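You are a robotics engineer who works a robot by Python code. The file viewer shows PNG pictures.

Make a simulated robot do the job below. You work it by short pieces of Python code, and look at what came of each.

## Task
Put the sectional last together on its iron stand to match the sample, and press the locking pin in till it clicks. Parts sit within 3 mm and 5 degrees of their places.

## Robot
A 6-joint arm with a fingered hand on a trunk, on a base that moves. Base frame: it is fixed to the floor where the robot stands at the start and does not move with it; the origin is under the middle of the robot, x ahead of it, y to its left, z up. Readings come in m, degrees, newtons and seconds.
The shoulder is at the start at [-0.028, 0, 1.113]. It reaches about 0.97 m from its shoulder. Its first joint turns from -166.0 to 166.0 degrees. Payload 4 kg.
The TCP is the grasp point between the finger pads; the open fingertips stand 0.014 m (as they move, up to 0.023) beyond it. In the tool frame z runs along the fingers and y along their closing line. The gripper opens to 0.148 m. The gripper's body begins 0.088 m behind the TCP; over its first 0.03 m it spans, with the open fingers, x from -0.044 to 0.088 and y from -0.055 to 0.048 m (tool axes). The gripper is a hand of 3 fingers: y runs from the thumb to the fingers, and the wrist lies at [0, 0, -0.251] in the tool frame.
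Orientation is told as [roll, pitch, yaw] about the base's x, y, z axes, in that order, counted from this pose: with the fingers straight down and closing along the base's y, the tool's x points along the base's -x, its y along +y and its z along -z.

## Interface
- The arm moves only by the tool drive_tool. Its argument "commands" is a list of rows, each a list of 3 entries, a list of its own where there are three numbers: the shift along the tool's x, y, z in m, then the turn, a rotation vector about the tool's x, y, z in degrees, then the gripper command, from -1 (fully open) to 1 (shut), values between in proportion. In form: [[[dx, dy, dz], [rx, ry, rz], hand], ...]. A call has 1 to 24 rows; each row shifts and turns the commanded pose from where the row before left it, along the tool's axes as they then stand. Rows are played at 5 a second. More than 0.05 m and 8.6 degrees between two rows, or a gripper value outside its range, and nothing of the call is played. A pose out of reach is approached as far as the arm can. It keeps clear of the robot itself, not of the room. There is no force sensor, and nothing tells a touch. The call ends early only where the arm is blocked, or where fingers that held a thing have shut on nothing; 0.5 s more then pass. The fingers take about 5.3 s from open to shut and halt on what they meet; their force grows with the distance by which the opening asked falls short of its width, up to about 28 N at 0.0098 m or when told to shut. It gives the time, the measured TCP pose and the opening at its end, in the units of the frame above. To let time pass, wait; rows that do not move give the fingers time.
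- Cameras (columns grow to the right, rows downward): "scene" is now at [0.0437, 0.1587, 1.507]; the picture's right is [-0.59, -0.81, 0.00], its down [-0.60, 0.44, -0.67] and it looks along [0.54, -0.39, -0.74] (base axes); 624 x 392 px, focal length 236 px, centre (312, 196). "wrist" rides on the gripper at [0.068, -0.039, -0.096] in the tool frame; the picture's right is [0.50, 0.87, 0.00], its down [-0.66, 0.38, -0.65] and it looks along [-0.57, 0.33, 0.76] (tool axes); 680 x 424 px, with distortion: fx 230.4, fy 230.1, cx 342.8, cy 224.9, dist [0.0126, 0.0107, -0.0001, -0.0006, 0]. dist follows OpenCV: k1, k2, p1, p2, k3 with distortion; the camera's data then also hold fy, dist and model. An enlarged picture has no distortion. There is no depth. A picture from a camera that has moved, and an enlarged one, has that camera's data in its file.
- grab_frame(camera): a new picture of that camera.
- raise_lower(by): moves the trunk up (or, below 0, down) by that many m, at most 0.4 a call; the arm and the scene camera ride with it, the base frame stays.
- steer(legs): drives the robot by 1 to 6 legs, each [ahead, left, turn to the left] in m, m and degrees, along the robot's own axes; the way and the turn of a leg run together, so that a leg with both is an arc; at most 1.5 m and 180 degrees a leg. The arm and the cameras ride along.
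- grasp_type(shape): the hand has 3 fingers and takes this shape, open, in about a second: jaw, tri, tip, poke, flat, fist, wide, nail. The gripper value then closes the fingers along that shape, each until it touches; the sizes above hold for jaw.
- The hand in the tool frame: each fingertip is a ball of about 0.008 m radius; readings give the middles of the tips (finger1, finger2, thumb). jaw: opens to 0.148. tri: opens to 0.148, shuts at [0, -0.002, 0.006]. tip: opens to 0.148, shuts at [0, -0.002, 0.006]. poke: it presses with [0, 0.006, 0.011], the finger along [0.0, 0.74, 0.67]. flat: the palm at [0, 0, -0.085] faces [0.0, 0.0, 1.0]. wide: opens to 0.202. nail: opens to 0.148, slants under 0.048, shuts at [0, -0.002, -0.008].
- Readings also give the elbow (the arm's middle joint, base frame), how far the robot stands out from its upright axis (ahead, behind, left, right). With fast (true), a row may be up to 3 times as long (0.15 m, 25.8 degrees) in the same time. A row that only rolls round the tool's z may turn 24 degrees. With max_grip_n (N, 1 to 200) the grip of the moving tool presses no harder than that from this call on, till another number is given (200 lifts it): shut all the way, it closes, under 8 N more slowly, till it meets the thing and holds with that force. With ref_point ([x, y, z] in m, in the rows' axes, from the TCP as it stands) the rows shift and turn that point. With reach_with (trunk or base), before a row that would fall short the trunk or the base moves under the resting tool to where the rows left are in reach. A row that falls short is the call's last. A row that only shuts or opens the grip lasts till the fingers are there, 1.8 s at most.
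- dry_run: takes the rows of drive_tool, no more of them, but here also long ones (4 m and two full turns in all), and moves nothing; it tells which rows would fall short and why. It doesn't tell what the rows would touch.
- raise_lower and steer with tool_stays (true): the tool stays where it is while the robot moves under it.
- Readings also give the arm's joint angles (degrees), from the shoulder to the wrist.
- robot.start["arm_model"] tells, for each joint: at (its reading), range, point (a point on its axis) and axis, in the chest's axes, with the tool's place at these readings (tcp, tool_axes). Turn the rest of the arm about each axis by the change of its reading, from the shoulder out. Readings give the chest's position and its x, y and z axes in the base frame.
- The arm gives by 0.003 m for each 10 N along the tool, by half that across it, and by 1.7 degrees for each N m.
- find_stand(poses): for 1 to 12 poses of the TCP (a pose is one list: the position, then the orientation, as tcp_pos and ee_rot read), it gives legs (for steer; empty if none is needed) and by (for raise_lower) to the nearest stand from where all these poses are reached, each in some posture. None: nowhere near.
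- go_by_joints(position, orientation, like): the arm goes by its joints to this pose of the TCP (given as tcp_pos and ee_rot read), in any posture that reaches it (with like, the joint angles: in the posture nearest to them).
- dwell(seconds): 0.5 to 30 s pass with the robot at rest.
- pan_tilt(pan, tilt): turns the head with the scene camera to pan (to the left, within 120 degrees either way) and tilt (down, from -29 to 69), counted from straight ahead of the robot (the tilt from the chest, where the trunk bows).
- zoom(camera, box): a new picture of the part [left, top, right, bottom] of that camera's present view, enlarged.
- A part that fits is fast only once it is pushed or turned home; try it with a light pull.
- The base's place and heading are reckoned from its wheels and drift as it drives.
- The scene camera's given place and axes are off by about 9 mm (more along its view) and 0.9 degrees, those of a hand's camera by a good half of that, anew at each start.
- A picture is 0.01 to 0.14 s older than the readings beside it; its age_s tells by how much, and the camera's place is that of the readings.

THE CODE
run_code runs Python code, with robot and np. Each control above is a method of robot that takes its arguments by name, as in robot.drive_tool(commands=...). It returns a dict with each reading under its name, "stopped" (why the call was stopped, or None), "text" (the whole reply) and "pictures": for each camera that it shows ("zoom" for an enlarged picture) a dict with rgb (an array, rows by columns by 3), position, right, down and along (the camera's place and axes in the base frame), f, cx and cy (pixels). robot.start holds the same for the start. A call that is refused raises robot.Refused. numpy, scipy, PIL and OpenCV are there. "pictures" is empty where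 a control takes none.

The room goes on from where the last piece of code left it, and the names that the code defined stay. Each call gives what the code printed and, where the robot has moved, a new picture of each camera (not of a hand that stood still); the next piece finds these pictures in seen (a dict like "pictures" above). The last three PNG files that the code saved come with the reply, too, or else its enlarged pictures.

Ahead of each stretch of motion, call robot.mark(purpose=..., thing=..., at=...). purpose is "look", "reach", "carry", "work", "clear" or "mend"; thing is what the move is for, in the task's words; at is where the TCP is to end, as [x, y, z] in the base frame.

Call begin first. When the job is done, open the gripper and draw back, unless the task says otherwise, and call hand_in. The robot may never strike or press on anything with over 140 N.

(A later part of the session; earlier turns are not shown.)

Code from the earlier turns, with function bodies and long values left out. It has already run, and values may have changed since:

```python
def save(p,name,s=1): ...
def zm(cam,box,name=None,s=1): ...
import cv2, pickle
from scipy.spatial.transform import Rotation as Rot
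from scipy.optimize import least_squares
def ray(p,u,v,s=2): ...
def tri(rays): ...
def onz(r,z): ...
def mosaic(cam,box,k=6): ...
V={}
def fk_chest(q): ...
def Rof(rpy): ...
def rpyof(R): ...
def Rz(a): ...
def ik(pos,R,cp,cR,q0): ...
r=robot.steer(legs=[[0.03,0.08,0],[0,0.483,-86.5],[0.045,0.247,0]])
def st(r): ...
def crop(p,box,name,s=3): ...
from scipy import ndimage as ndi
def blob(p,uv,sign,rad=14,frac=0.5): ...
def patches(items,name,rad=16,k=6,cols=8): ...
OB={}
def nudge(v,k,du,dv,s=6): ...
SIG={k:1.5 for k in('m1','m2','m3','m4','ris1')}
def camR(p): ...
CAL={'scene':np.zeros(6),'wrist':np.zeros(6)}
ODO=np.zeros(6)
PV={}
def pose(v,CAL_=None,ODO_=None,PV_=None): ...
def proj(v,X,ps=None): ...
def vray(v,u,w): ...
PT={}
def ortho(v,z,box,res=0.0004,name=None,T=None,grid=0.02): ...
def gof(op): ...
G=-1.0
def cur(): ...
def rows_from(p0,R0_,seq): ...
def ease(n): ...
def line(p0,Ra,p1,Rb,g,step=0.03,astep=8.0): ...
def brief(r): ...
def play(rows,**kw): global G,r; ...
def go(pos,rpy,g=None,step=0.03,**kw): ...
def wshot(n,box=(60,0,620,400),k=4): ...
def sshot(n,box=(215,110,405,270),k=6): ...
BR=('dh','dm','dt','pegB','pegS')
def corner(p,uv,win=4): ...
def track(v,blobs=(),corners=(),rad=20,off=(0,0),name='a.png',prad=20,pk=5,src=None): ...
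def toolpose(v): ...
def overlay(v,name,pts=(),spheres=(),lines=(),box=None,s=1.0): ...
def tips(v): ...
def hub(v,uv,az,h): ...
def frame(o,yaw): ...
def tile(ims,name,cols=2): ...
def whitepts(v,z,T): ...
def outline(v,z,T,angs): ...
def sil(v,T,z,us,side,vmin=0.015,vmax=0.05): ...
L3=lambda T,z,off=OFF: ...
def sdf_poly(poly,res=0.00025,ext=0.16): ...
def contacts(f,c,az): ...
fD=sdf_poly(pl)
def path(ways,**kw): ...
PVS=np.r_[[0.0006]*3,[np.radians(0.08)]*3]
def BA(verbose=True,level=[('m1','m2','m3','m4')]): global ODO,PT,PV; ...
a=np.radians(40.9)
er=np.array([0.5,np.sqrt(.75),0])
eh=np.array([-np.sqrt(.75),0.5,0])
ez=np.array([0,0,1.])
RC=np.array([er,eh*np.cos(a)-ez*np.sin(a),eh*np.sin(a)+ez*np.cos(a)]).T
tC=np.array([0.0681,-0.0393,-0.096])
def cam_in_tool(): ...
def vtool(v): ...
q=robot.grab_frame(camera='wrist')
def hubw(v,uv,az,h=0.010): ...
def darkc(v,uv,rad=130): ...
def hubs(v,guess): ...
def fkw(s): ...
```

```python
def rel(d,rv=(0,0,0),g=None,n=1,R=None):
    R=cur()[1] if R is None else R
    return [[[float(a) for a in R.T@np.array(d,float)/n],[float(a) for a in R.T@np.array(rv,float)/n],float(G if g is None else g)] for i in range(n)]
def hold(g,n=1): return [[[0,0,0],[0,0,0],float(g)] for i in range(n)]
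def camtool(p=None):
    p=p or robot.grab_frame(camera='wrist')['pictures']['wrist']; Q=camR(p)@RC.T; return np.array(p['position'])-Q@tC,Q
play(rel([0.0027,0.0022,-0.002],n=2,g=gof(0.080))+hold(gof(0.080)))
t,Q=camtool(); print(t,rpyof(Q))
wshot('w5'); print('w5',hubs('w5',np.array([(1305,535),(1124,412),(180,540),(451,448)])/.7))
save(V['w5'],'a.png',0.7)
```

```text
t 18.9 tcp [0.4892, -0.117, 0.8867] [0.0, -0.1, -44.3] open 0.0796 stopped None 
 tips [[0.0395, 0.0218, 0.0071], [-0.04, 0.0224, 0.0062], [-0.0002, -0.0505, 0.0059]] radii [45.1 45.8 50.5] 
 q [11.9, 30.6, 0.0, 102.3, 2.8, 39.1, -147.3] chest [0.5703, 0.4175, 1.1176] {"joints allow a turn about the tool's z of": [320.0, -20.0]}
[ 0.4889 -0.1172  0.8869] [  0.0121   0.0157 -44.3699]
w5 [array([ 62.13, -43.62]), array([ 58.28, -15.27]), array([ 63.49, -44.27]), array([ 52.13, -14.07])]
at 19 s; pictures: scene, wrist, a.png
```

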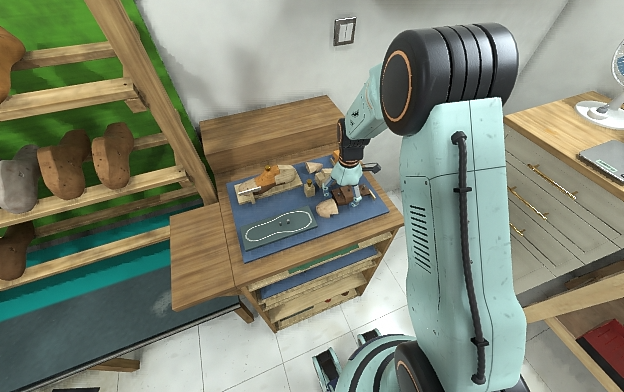

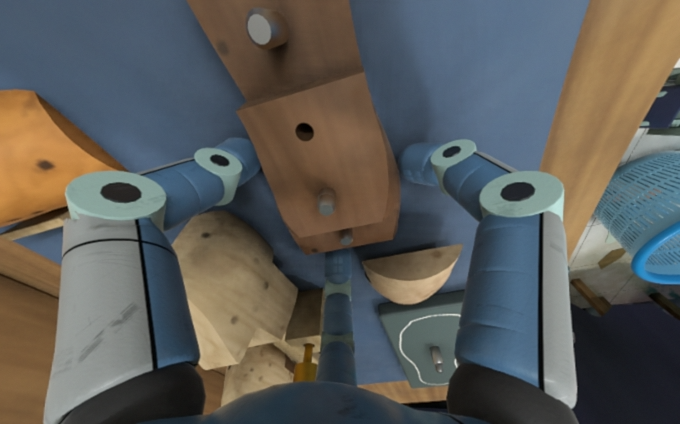

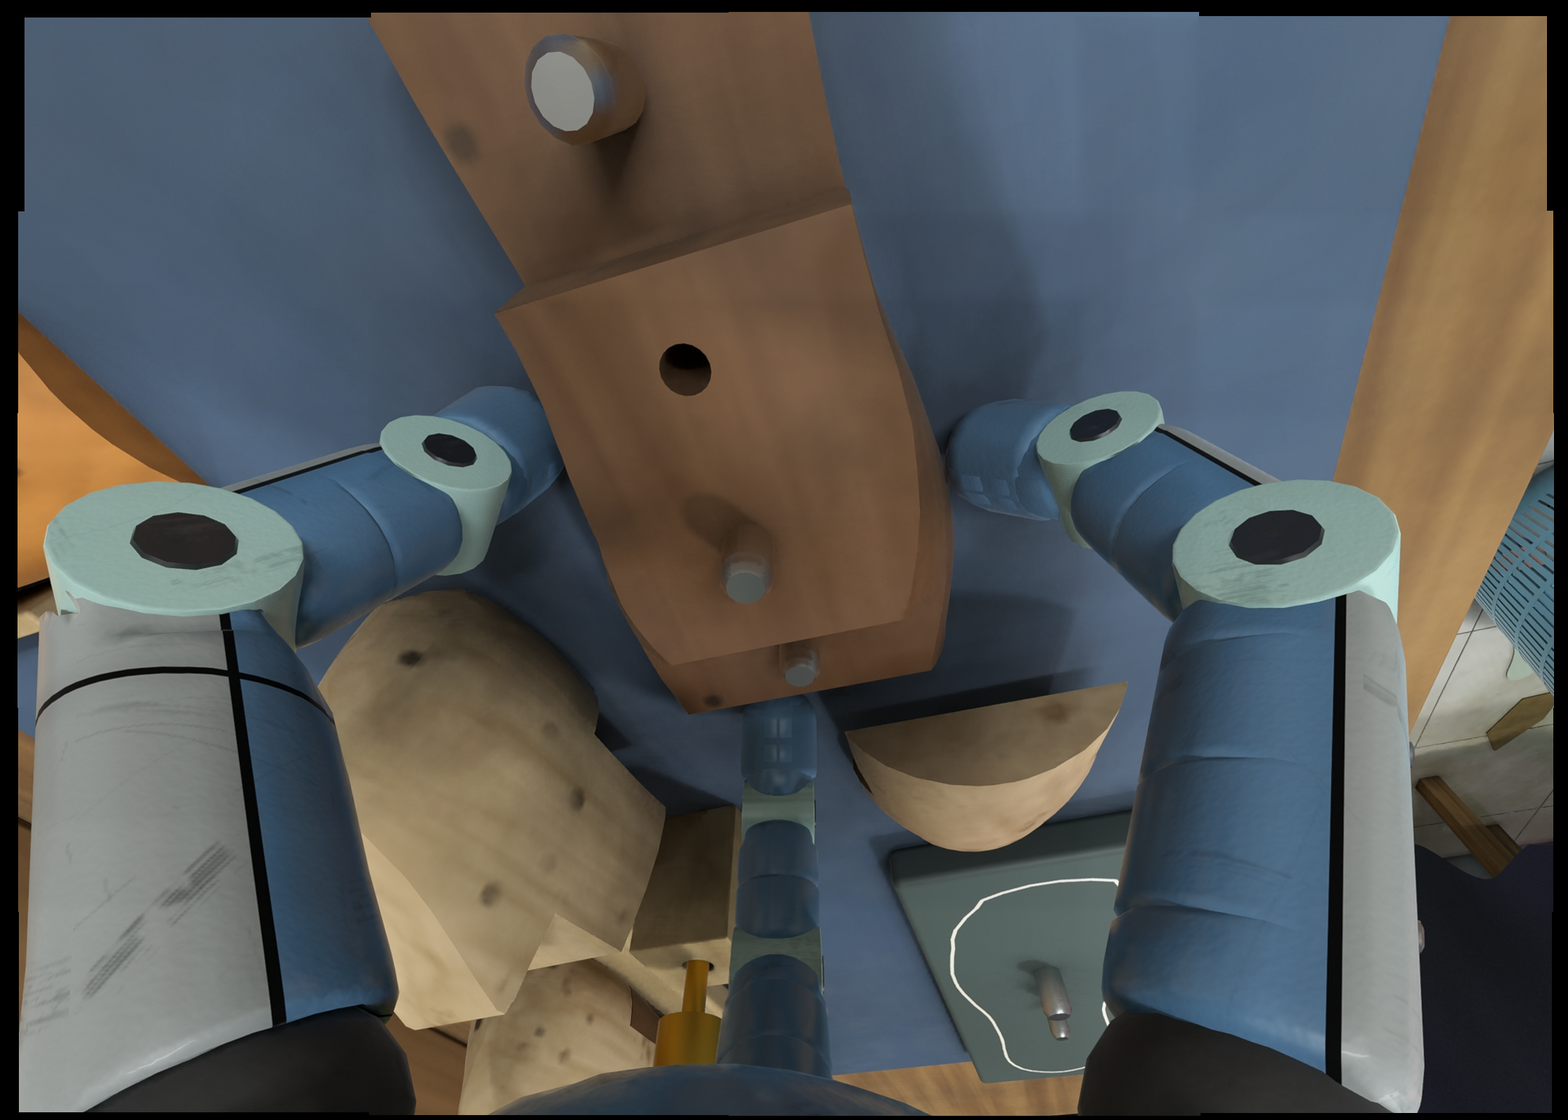

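```python
d=PT['dt']-PT['dh']; yawD=np.degrees(np.arctan2(d[1],d[0])); TD=frame(PT['hole'],yawD)
DK={k:(PT[k]-TD[0])@TD[1] for k in('hole','dh','dm','dt','kdf','cP','cM','rM')}
def disc(p,uv,rad=60):
    # bluish-grey dowel top: region of nearly uniform colour
    u,v=int(uv[0]),int(uv[1]); l,t=max(u-rad,0),max(v-rad,0); a=cv2.GaussianBlur(p['rgb'][t:v+rad,l:u+rad].astype(np.float32),(0,0),0.8)
    gy,gx=np.gradient(a,axis=(0,1)); gm=np.sqrt((gx**2+gy**2).sum(-1)); c=np.array([u-l,v-t],float)
    pts=[]; rr=np.arange(2,rad-2,0.25)
    for th in np.linspace(0,2*np.pi,72,endpoint=False):
        P=c+rr[:,None]*[np.cos(th),np.sin(th)]; s=ndi.map_coordinates(gm,[P[:,1],P[:,0]],order=1)
        pk=np.nonzero((s[1:-1]>s[:-2])&(s[1:-1]>=s[2:])&(s[1:-1]>max(2.5,0.25*s.max())))[0]
        if len(pk): pts.append(P[pk[0]+1])
    pts=np.array(pts,np.float32); best=None; rng=np.random.default_rng(0)
    for i in range(200):
        (cx,cy),(A,B),an=cv2.fitEllipse(pts[rng.choice(len(pts),6,replace=False)])
        if not(A>3 and B<2*rad): continue
        q=(pts-[cx,cy])@Rz(an)[:2,:2]/[A/2,B/2]; inl=np.abs(np.linalg.norm(q,axis=1)-1)*(A+B)/4<0.8
        if best is None or inl.sum()>best.sum(): best=inl
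    (cx,cy),_,_=cv2.fitEllipse(pts[best]); return (l+cx+.5,t+cy+.5)
def feats(v,discs={},blobs={},corners={},fixed={},s=0.7,name='a.png',rad=44,prad=48):
    o={}
    for k,uv in discs.items(): o[k]=disc(V[v],np.array(uv)/s,rad=80)
    for k,uv in blobs.items(): o[k]=blob(V[v],np.array(uv)/s,-1,rad=rad if 'hole' not in k else 70)
    for k,uv in corners.items(): o[k]=corner(V[v],np.array(uv)/s)
    for k,uv in fixed.items(): o[k]=tuple(np.array(uv)/s)
    patches([(k,V[v],uv) for k,uv in o.items()],name,rad=prad,k=96//prad); return o
def localize(v,o,pts=None):
    pts=pts or PT; ks=[k for k in o if k in pts]
    f=lambda x:np.r_[((proj(v,np.array([pts[k] for k in ks]),pose(v,None,None,{v:x}))-np.array([o[k] for k in ks]))/0.8).ravel(),x/PVS]
    s=least_squares(f,np.zeros(6),x_scale=1e-3,loss='soft_l1',f_scale=2); PV[v]=s.x
    print(v,'loc',s.x[:3]*1e3,np.degrees(s.x[3:]),{k:round(float(np.hypot(*s.fun[2*i:2*i+2]))*.8,1) for i,k in enumerate(ks)})
    if V[v]['cam']=='wrist': t,R=vtool(v); print('  tool',t,rpyof(R))
def pnp(obs,M,T0):
    def T(x): return T0[0]+x[:3],Rot.from_rotvec(x[3:]).as_matrix()@T0[1]
    it=[(v,k) for v in obs for k in obs[v] if k in M]
    def f(x):
        t,R=T(x); return np.concatenate([(proj(v,R@M[k]+t)-obs[v][k])*(1 if V[v]['cam']=='wrist' else 2) for v,k in it])
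    s=least_squares(f,np.zeros(6),x_scale=1e-3,loss='soft_l1',f_scale=2); t,R=T(s.x)
    print('pnp',t,Rot.from_matrix(R).as_euler('xyz',degrees=True),{k:round(float(np.hypot(*s.fun[2*i:2*i+2])),1) for i,(v,k) in enumerate(it)}); return t,R
o=feats('w5',discs=dict(dh=(563,91),dm=(745,582),dt=(800,673)),blobs=dict(hole=(685,369),kdf=(711,700),kha=(410,657),khb=(489,893),khc=(577,798)),corners=dict(cM=(497,314),cP=(851,205),tP=(1128,684),tM=(845,731)))
localize('w5',{k:o[k] for k in o if k not in DK}); TD5=pnp({'w5':o},DK,TD); print('was',TD[0],yawD)
for v,T in(('w4',TD),('w5',TD5)):
    t,R=vtool(v); X=(np.array(V[v]['st']['fingertips'])@R.T+t-T[0])@T[1]; print(v,X*1e3,fD(X[:,:2])[0]*1e3)
```

```text
w5 loc [ 0.1588 -0.2122  0.5125] [ 0.0004 -0.0447 -0.0317] {'kha': 0.1, 'khb': 0.6, 'khc': 0.2, 'tP': 0.6, 'tM': 2.7}
  tool [ 0.4891 -0.1174  0.8875] [  0.0436  -0.0159 -44.4016]
pnp [ 0.4452 -0.1155  0.8961] [-0.049   0.0882 -0.1193] {'dh': 0.2, 'dm': 0.3, 'dt': 0.2, 'hole': 0.9, 'kdf': 0.2, 'cM': 0.2, 'cP': 0.6}
was [ 0.4476 -0.1173  0.8958] 5.479420162664455
w4 [[ 30.2059  43.2114 -14.2799]
 [ 86.6653 -23.3733 -14.9028]
 [  0.2017 -37.9863 -14.51  ]] [10.3751 10.1653 16.2909]
w5 [[ 30.8269  41.3379 -15.6171]
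 [ 88.1583 -13.7402 -14.6534]
 [  8.7663 -38.1419 -14.563 ]] [ 8.427  11.6583 14.3332]
at 19 s; pictures: a.png
```

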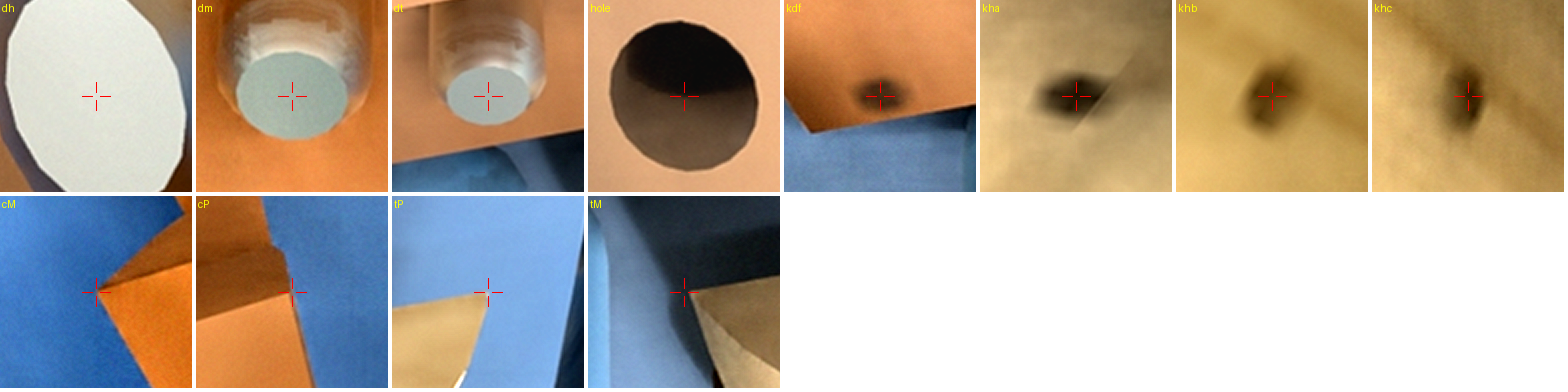

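```python
sshot('s5'); crop(V['s5'],(600,380,960,640),'b.png',4)
play(rel([0,0,0.0048],n=2)+hold(G))
t,Q=camtool(); print(t,rpyof(Q))
wshot('w6'); print('w6',hubs('w6',np.array([(1276,537),(1096,425),(184,540),(449,450)])/.7))
sshot('s6'); crop(V['s6'],(600,380,960,640),'c.png',4)
def auto(v,M,T,keys,name='a.png',rad=44,prad=48,off=(0,0),extra=None):
    P={k:proj(v,T[1]@M[k]+T[0])+off for k in keys}
    if extra: P.update({k:proj(v,PT[k]) for k in extra})
    H,W=V[v]['rgb'].shape[:2]; P={k:a for k,a in P.items() if 72<a[0]<W-72 and 72<a[1]<H-72}
    isd=lambda k:k.rstrip('_') in BR; isb=lambda k:k[0]=='k' or 'hole' in k
    return feats(v,discs={k:a for k,a in P.items() if isd(k)},blobs={k:a for k,a in P.items() if isb(k)},corners={k:a for k,a in P.items() if not isd(k) and not isb(k)},s=1,name=name,rad=rad,prad=prad)
o=auto('w6',DK,TD5,['dh','dm','dt','hole','kdf','cM','cP'],extra=['kha','khb','khc','tP','kor1'])
localize('w6',{k:o[k] for k in o if k not in DK}); TD6=pnp({'w6':o},DK,TD5)
```

```text
t 20.0 tcp [0.4903, -0.1149, 0.8887] [0.1, 0.0, -44.4] open 0.0807 stopped None 
 tips [[0.0433, 0.0246, 0.0062], [-0.0415, 0.0247, 0.0065], [-0.0001, -0.0484, 0.0054]] radii [49.8 48.3 48.4] 
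 q [11.8, 30.2, 0.0, 102.6, 2.7, 39.2, -147.0] chest [0.5705, 0.4172, 1.1176] {"joints allow a turn about the tool's z of": [320.0, -20.0]}
[ 0.4913 -0.1159  0.8883] [  0.1014  -0.0193 -44.4371]
w6 [array([ 63.54, -44.43]), array([ 60.12, -14.34]), array([ 62.89, -43.87]), array([ 50.75, -13.96])]
w6 loc [-0.8369 -0.723   0.5954] [-0.0622  0.002  -0.0007] {'kha': 0.4, 'khb': 0.5, 'khc': 1.5, 'tP': 0.3}
  tool [ 0.4904 -0.1167  0.8889] [  0.0556  -0.0614 -44.4378]
pnp [ 0.4451 -0.1157  0.8959] [-0.9395  0.0244  0.1012] {'dh': 4.0, 'dm': 1.6, 'dt': 1.1, 'hole': 1.8, 'kdf': 1.1, 'cM': 11.1, 'cP': 14.5}
at 20 s; pictures: scene, wrist, b.png, c.png, a.png
```

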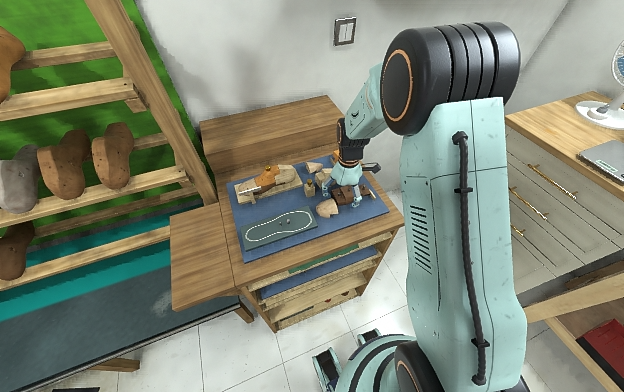

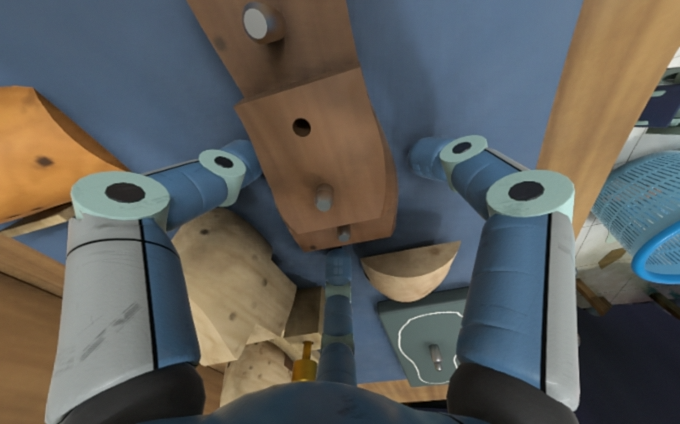

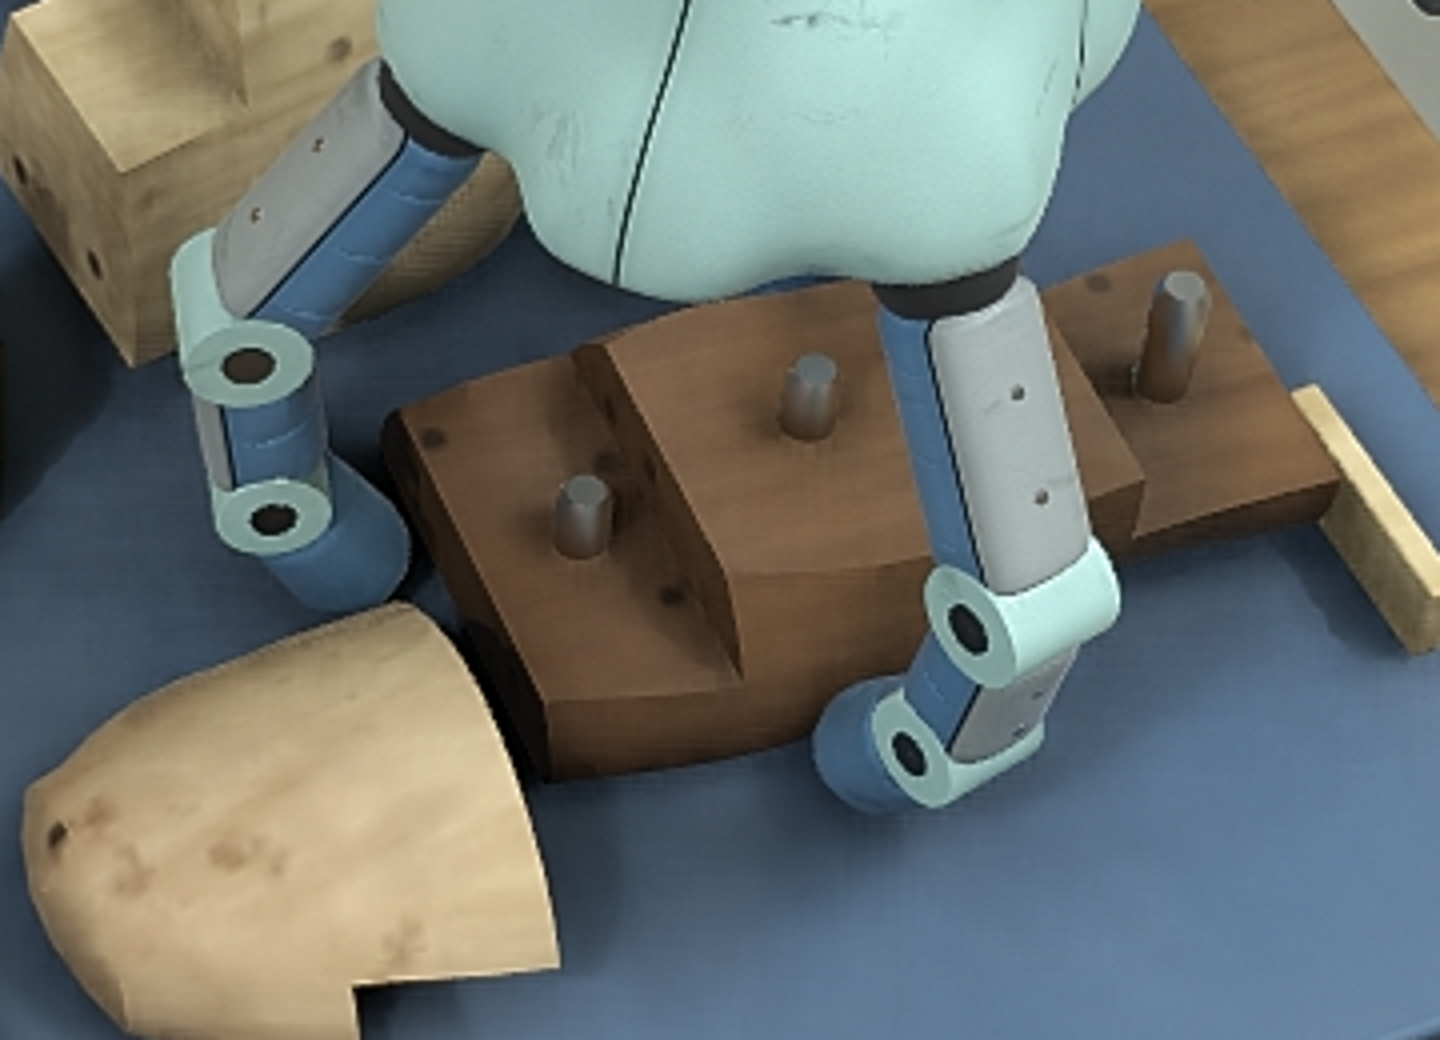

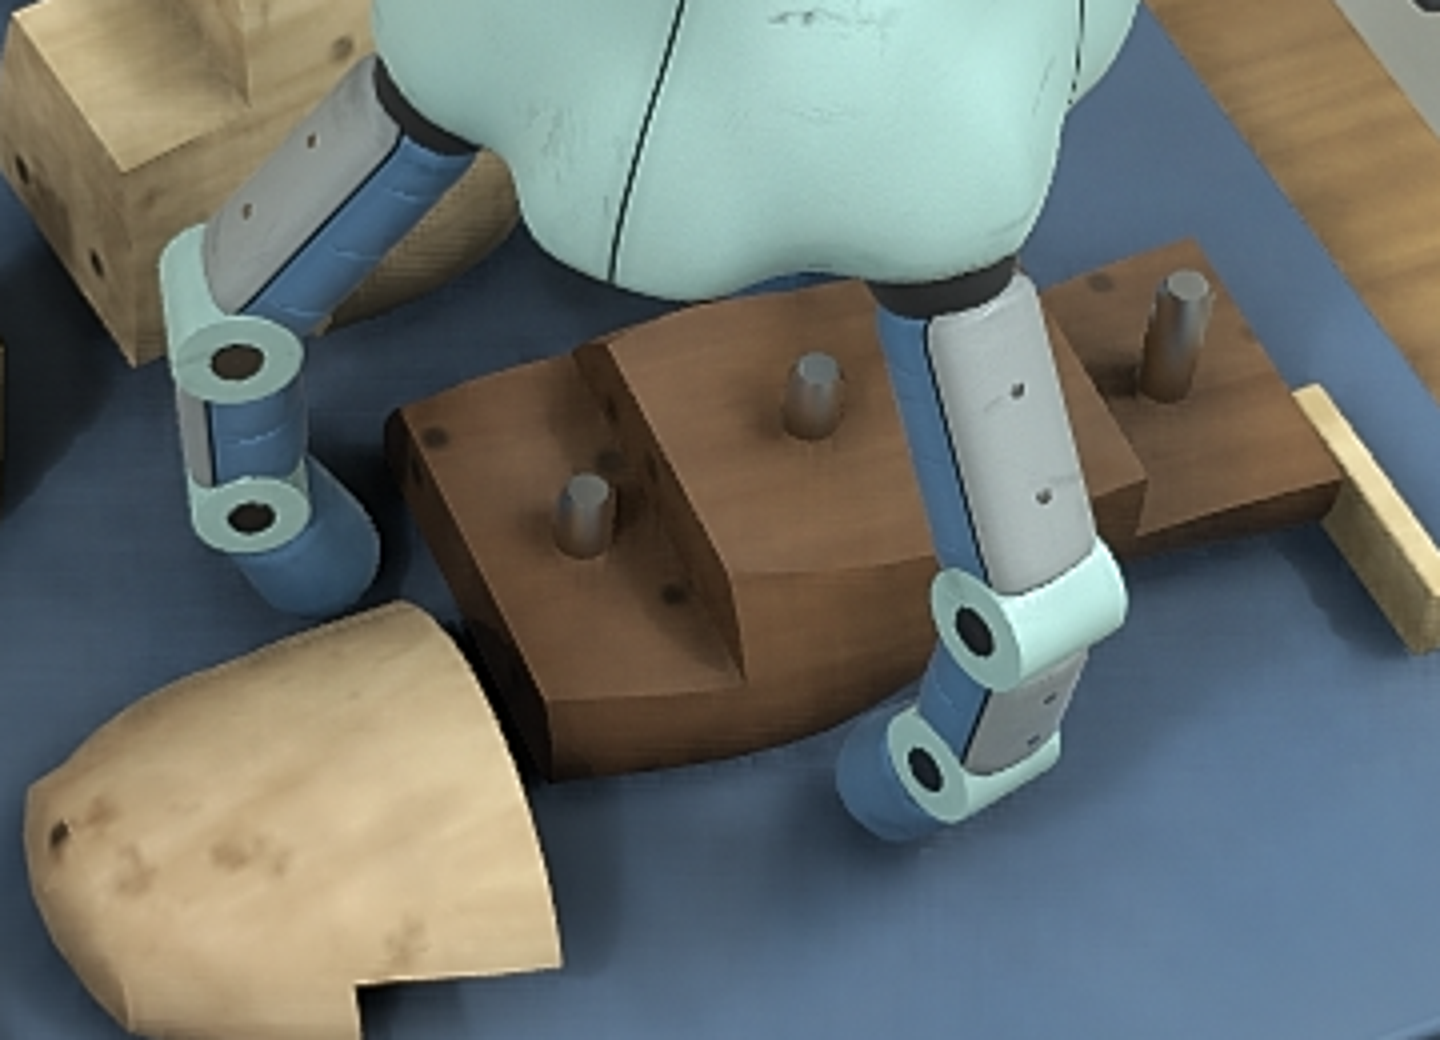

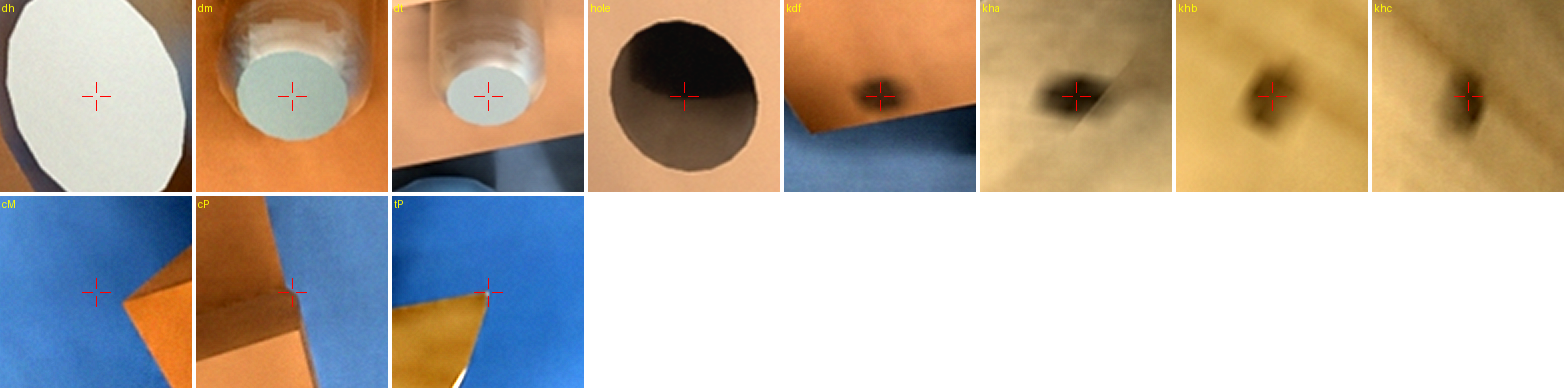

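```python
play(hold(1.0),max_grip_n=18)
t,Q=camtool(); print(t,rpyof(Q))
wshot('w7'); save(V['w7'],'b.png',0.7)
sshot('s7'); crop(V['s7'],(600,380,960,640),'c.png',4)
```

```text
t 21.5 tcp [0.4918, -0.1166, 0.8878] [0.0, 0.1, -44.2] open 0.065 stopped None 
 tips [[0.0351, 0.0217, 0.0056], [-0.0297, 0.0168, 0.0052], [0.0, -0.0416, 0.0046]] radii [41.3 34.1 41.6] 
 q [11.7, 30.3, 0.0, 102.5, 2.6, 39.2, -147.0] chest [0.5708, 0.417, 1.1176] {"joints allow a turn about the tool's z of": [320.0, -20.0]}
[ 0.4921 -0.1168  0.8879] [  0.0254   0.1058 -44.2179]
at 22 s; pictures: scene, wrist, b.png, c.png
```

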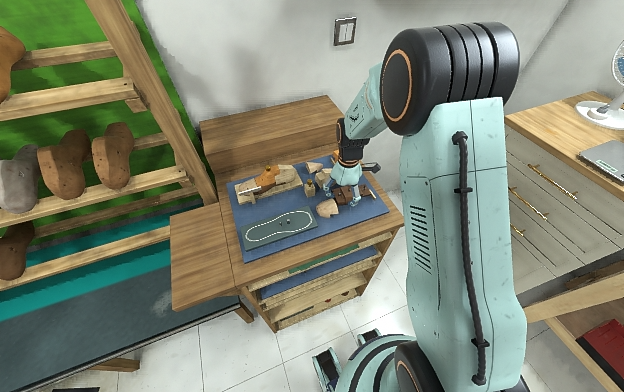

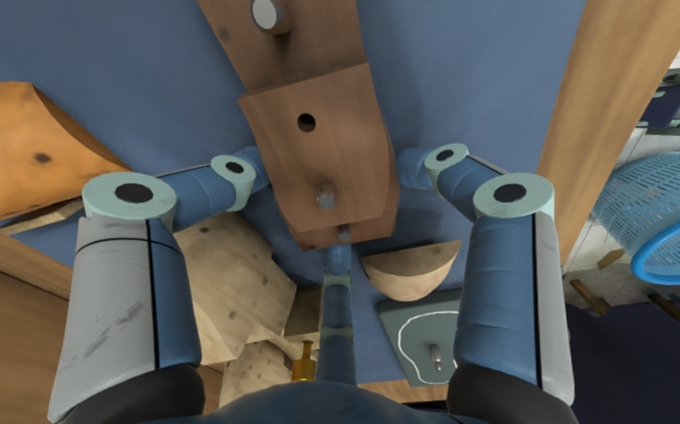

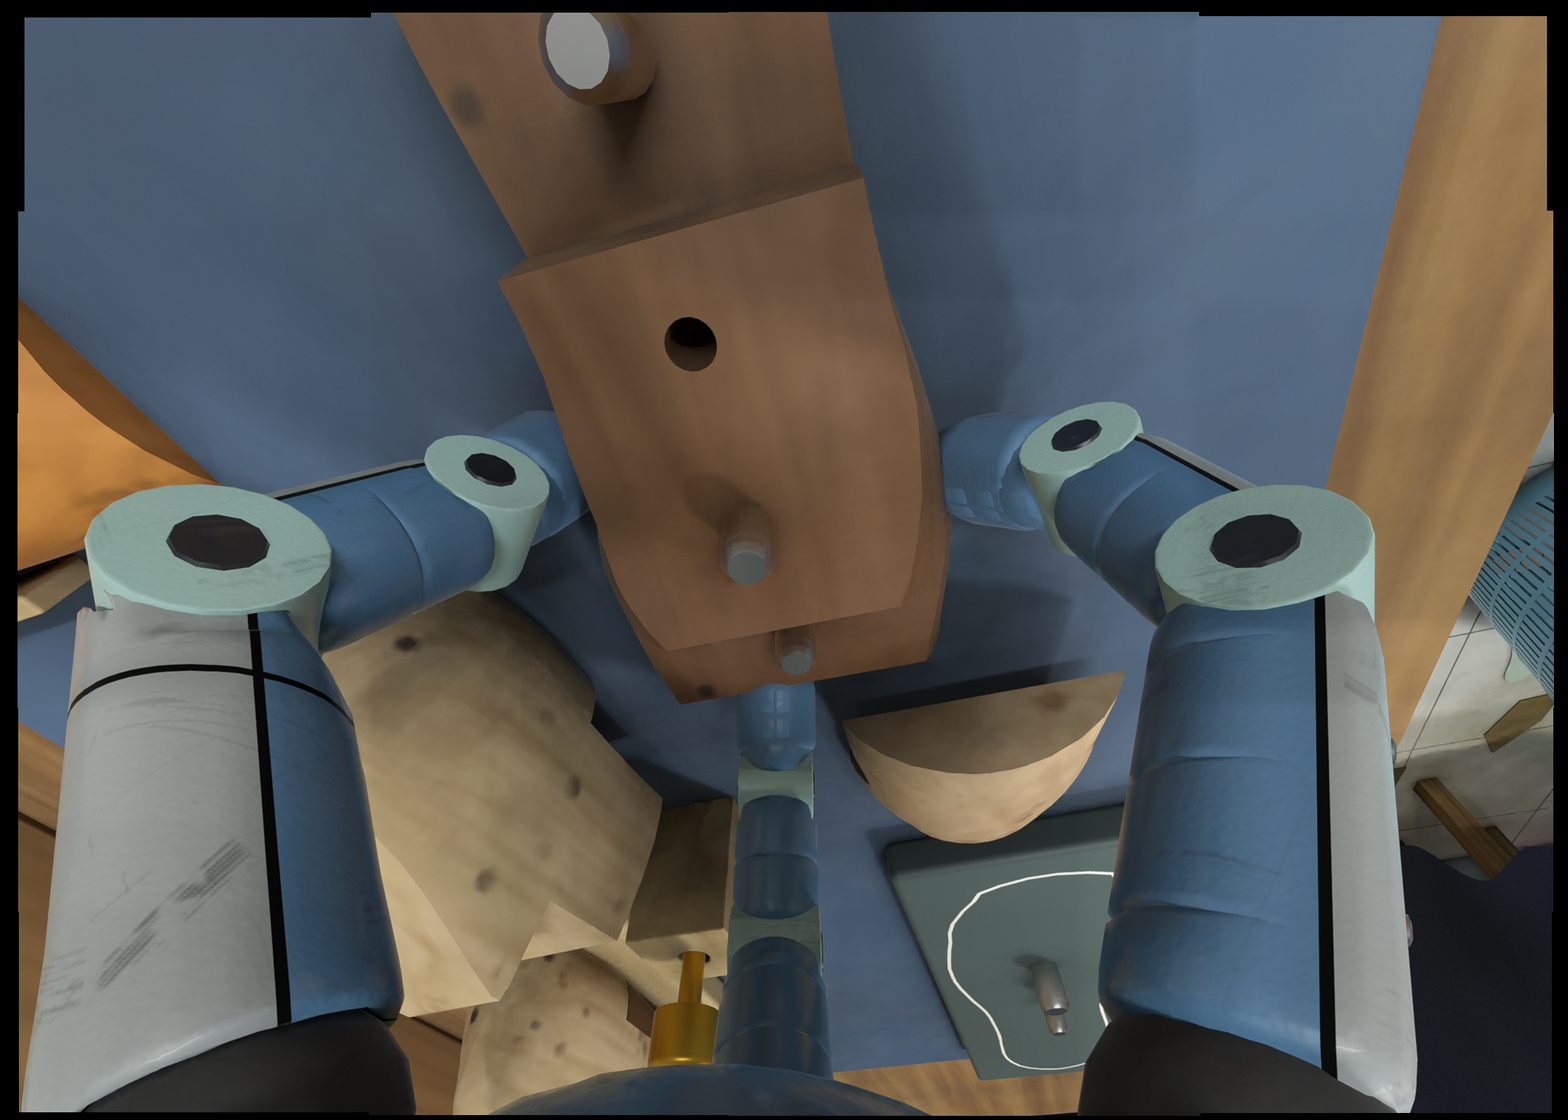

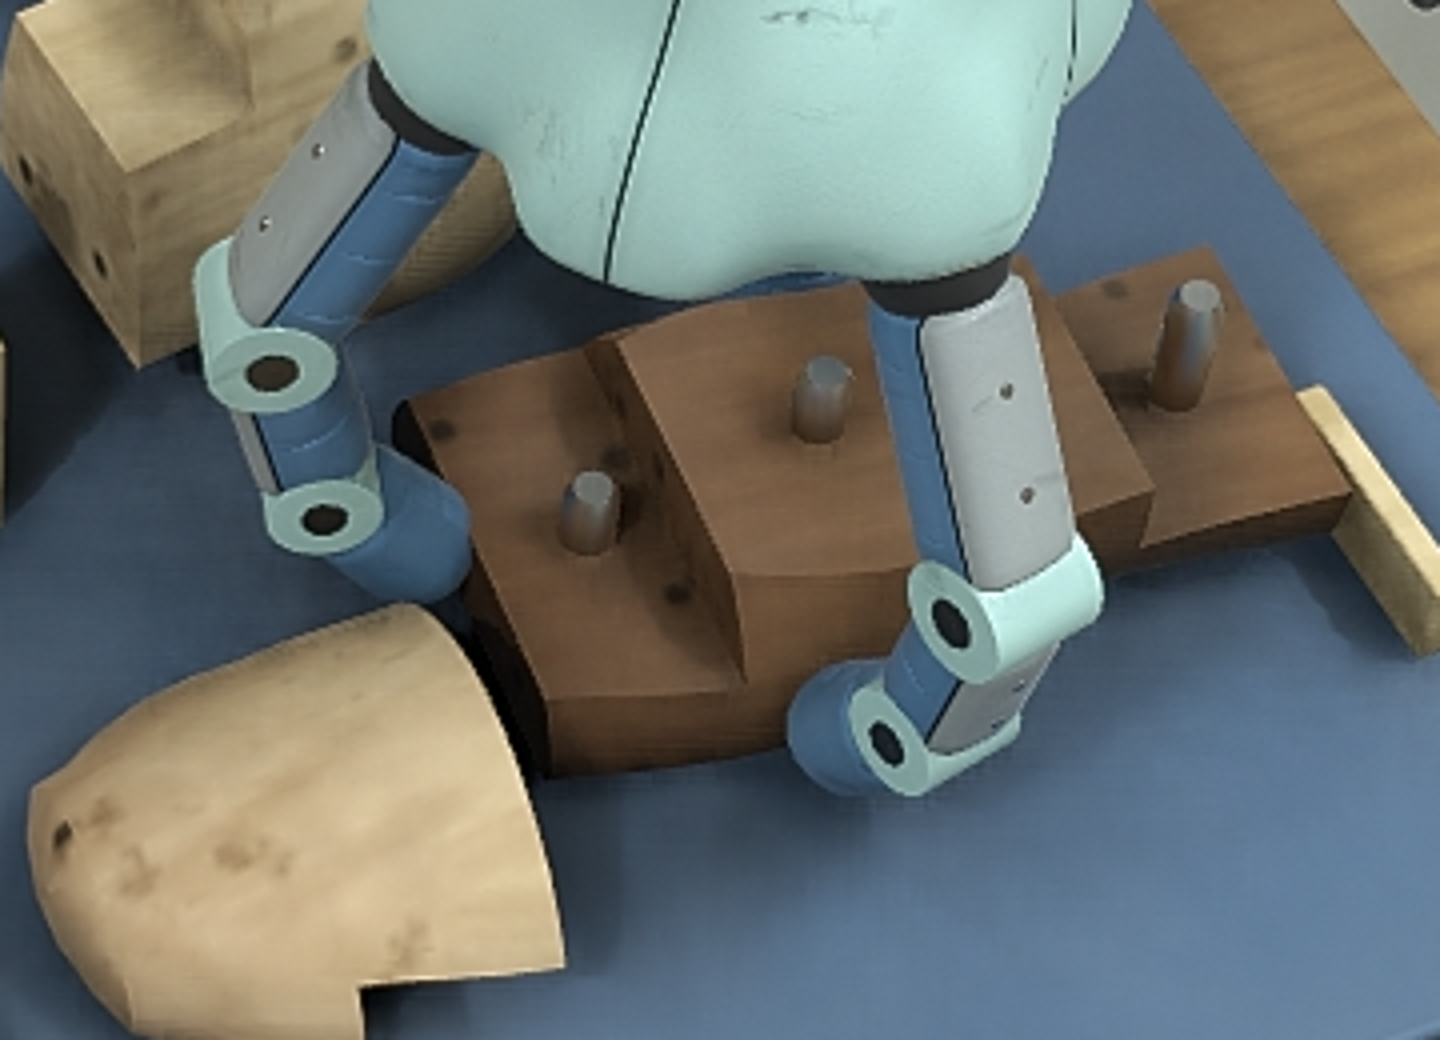

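```python
o=feats('w7',discs=dict(dm=(745,562),dt=(797,661)),blobs=dict(hole=(690,343),kdf=(705,690),kha=(405,643),khb=(484,880),khc=(573,786)),corners=dict(cM=(499,282),cP=(863,178),tP=(1124,672),tM=(843,720)))
localize('w7',{k:o[k] for k in o if k not in DK}); TD7=pnp({'w7':o},DK,TD5)
t,R=vtool('w7'); X=(np.array(V['w7']['st']['fingertips'])@R.T+t-TD7[0])@TD7[1]; print(X*1e3,fD(X[:,:2])[0]*1e3)
print('w7',hubs('w7',np.array([(1256,540),(1076,434),(217,541),(490,469)])/.7))
def sloc(v,keys,corners=()):
    o={k:blob(V[v],proj(v,PT[k]),1 if k in BR else -1,rad=16) for k in keys}; o.update({k:corner(V[v],proj(v,PT[k])) for k in corners}); localize(v,o); return o
def hubs_s(v,w,uv,az,h=0.010):
    t,R=vtool(w); o,d=vray(v,*uv); o=R.T@(o-t); d=R.T@d
    e=np.array([np.cos(np.radians(az)),np.sin(np.radians(az)),0]); n=np.array([-e[1],e[0],0]); h=h*np.sign(o@n)
    X=o+d*(h-o@n)/(d@n); return np.round([X@e*1e3,X[2]*1e3],1)
for v,w,L in(('s7','w7',[(272,371),(324,520),(951,621),(886,741)]),('s6','w6',[(238,362),(251,517),(973,631),(925,768)]),('s5','w5',[(249,366),(273,520),(967,627),(908,750)])):
    sloc(v,['pegB','pegS'],['tP'])
    print(v,[hubs_s(v,w,np.array(a)/4+[600,380],az) for a,az in zip(L,(150,150,30,30))])
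def vtips(w):
    t,R=vtool(w); return np.array(V[w]['st']['fingertips'])@R.T+t
overlay('s7','b.png',spheres=[(x,0.008) for x in vtips('w7')],box=(620,440,900,620),s=5)
overlay('w7','c.png',spheres=[(x,0.008) for x in vtips('w7')],box=(550,500,1700,1200),s=1.2)
```

```text
w7 loc [-0.827  -0.5195  1.0904] [-0.0697  0.0107 -0.0006] {'kha': 0.7, 'khb': 0.5, 'khc': 1.2, 'tP': 0.5, 'tM': 6.4}
  tool [ 0.4913 -0.1174  0.889 ] [ -0.032    0.0649 -44.2186]
pnp [ 0.445  -0.1141  0.8961] [-3.2546 -0.4689 -1.898 ] {'dm': 2.0, 'dt': 5.1, 'hole': 0.5, 'kdf': 5.0, 'cM': 1.5, 'cP': 0.9}
[[ 34.894   38.6165 -10.8193]
 [ 79.509   -8.5568 -13.5377]
 [ 18.238  -31.7699 -13.6881]] [5.2555 3.009  5.6076]
w7 [array([ 60.65, -43.08]), array([ 54.18, -12.82]), array([ 61.59, -43.05]), array([ 46.78, -14.32])]
s7 loc [-0.05   -0.0539  0.0288] [-0.0138  0.0127  0.0002] {'pegB': 0.1, 'pegS': 0.0, 'tP': 0.1}
s7 [array([ 60.4, -39.4]), array([51.8, -7.1]), array([ 60.5, -38.8]), array([54.3, -6. ])]
s6 loc [-0.0825 -0.0425  0.0151] [-0.01    0.0164 -0.0066] {'pegB': 0.1, 'pegS': 0.1, 'tP': 0.1}
s6 [array([ 65.6, -41.6]), array([62.4, -8.6]), array([ 63.8, -40.7]), array([61.2, -8.3])]
s5 loc [-0.0726 -0.0392  0.0296] [-0.0111  0.0177 -0.0024] {'pegB': 0.1, 'pegS': 0.0, 'tP': 0.1}
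s5 [array([ 64.8, -41.1]), array([60.1, -8.1]), array([ 62.1, -39.8]), array([57.1, -7.7])]
at 22 s; pictures: a.png, b.png, c.png
```

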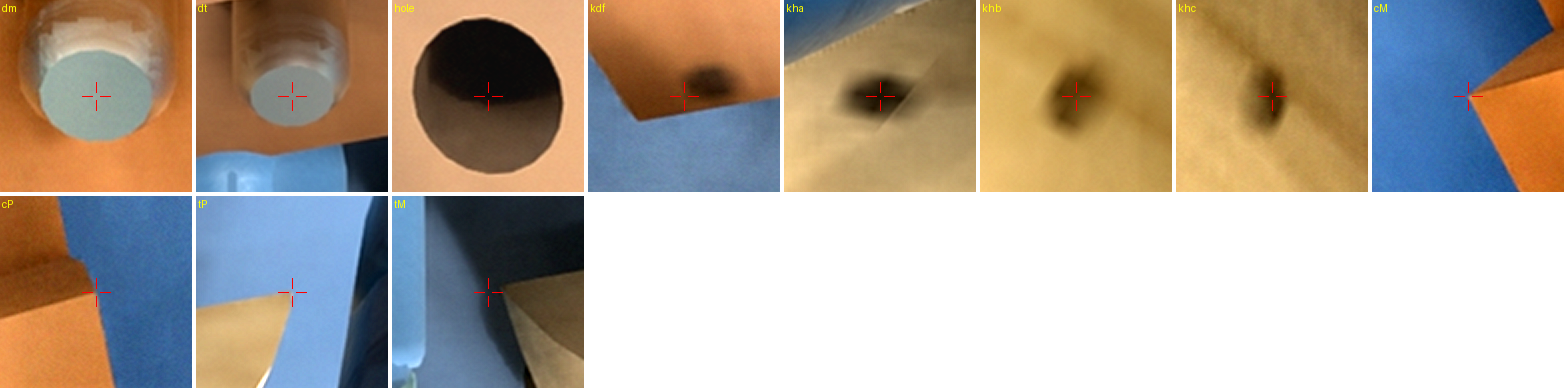

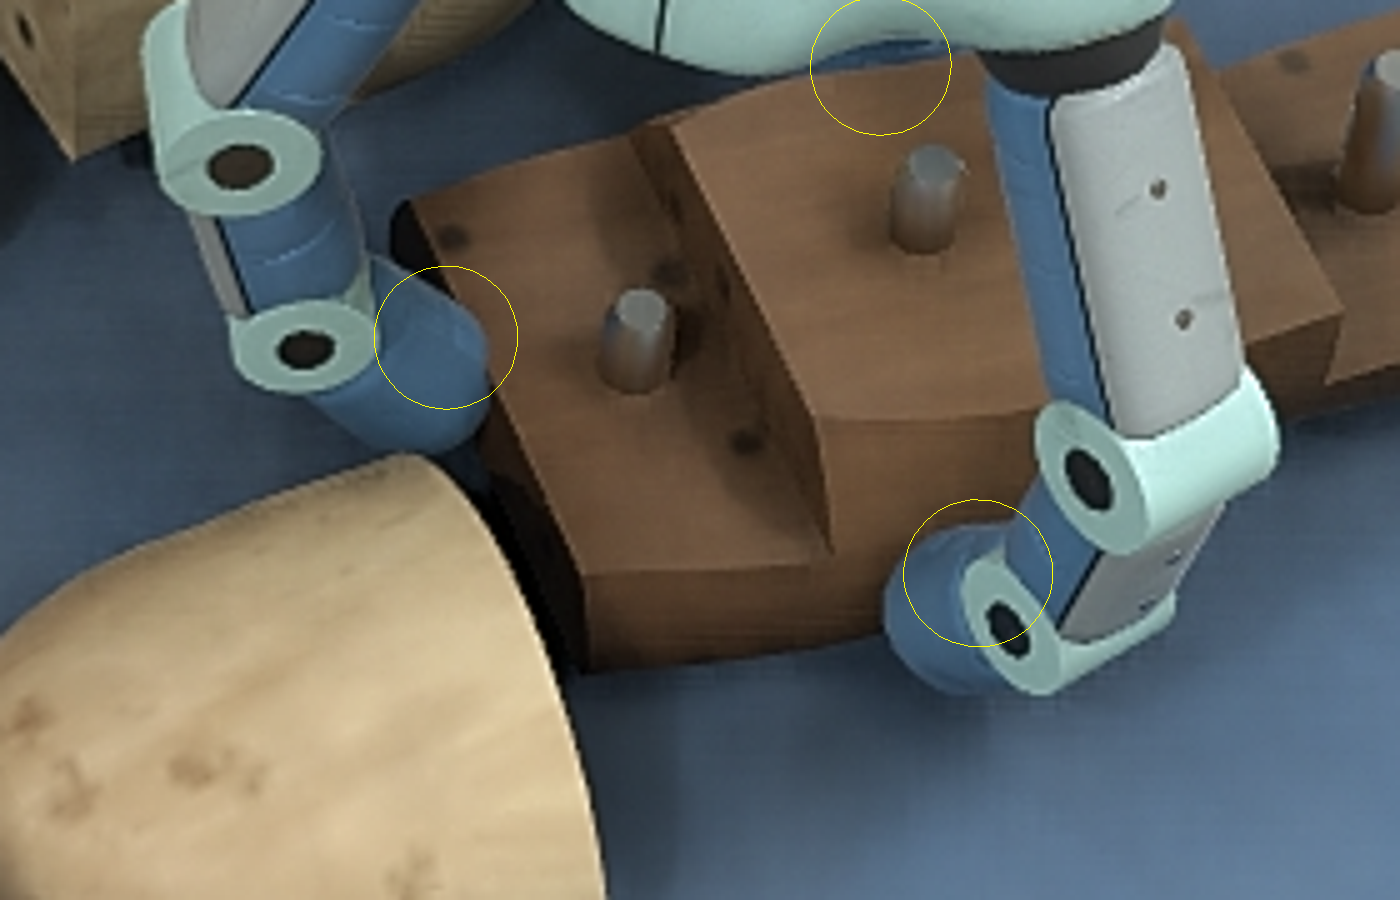

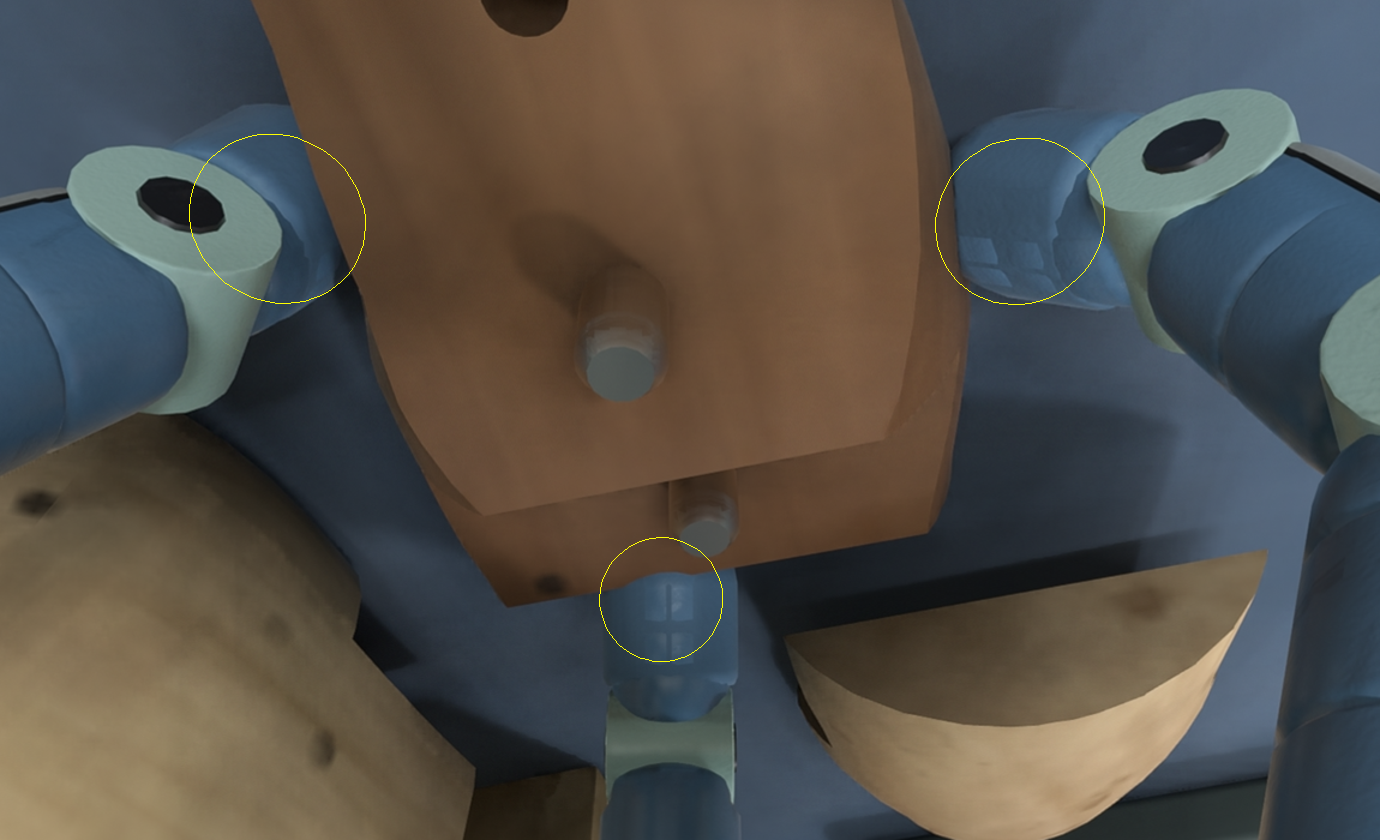

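```python
robot.mark(purpose='carry',thing='dark middle piece of the last',at=[0.689,-0.064,0.904])
play(rel([0.001,0,0.004])+rel([0.0005,0,0.006])+rel([0,0,0.006])+hold(G))
wshot('w8'); save(V['w8'],'b.png',0.7)
sshot('s8'); crop(V['s8'],(600,360,960,620),'c.png',4)
```

```text
t 22.8 tcp [0.4917, -0.1157, 0.9033] [0.1, 0.0, -44.4] open 0.0645 stopped None 
 tips [[0.0351, 0.0217, 0.0056], [-0.0294, 0.0163, 0.0046], [0.0, -0.0416, 0.0046]] radii [41.3 33.6 41.6] 
 q [11.7, 28.6, 0.0, 102.5, 2.7, 40.9, -146.8] chest [0.5704, 0.4172, 1.1176] {"joints allow a turn about the tool's z of": [320.0, -20.0]}
at 23 s; pictures: scene, wrist, b.png, c.png
```

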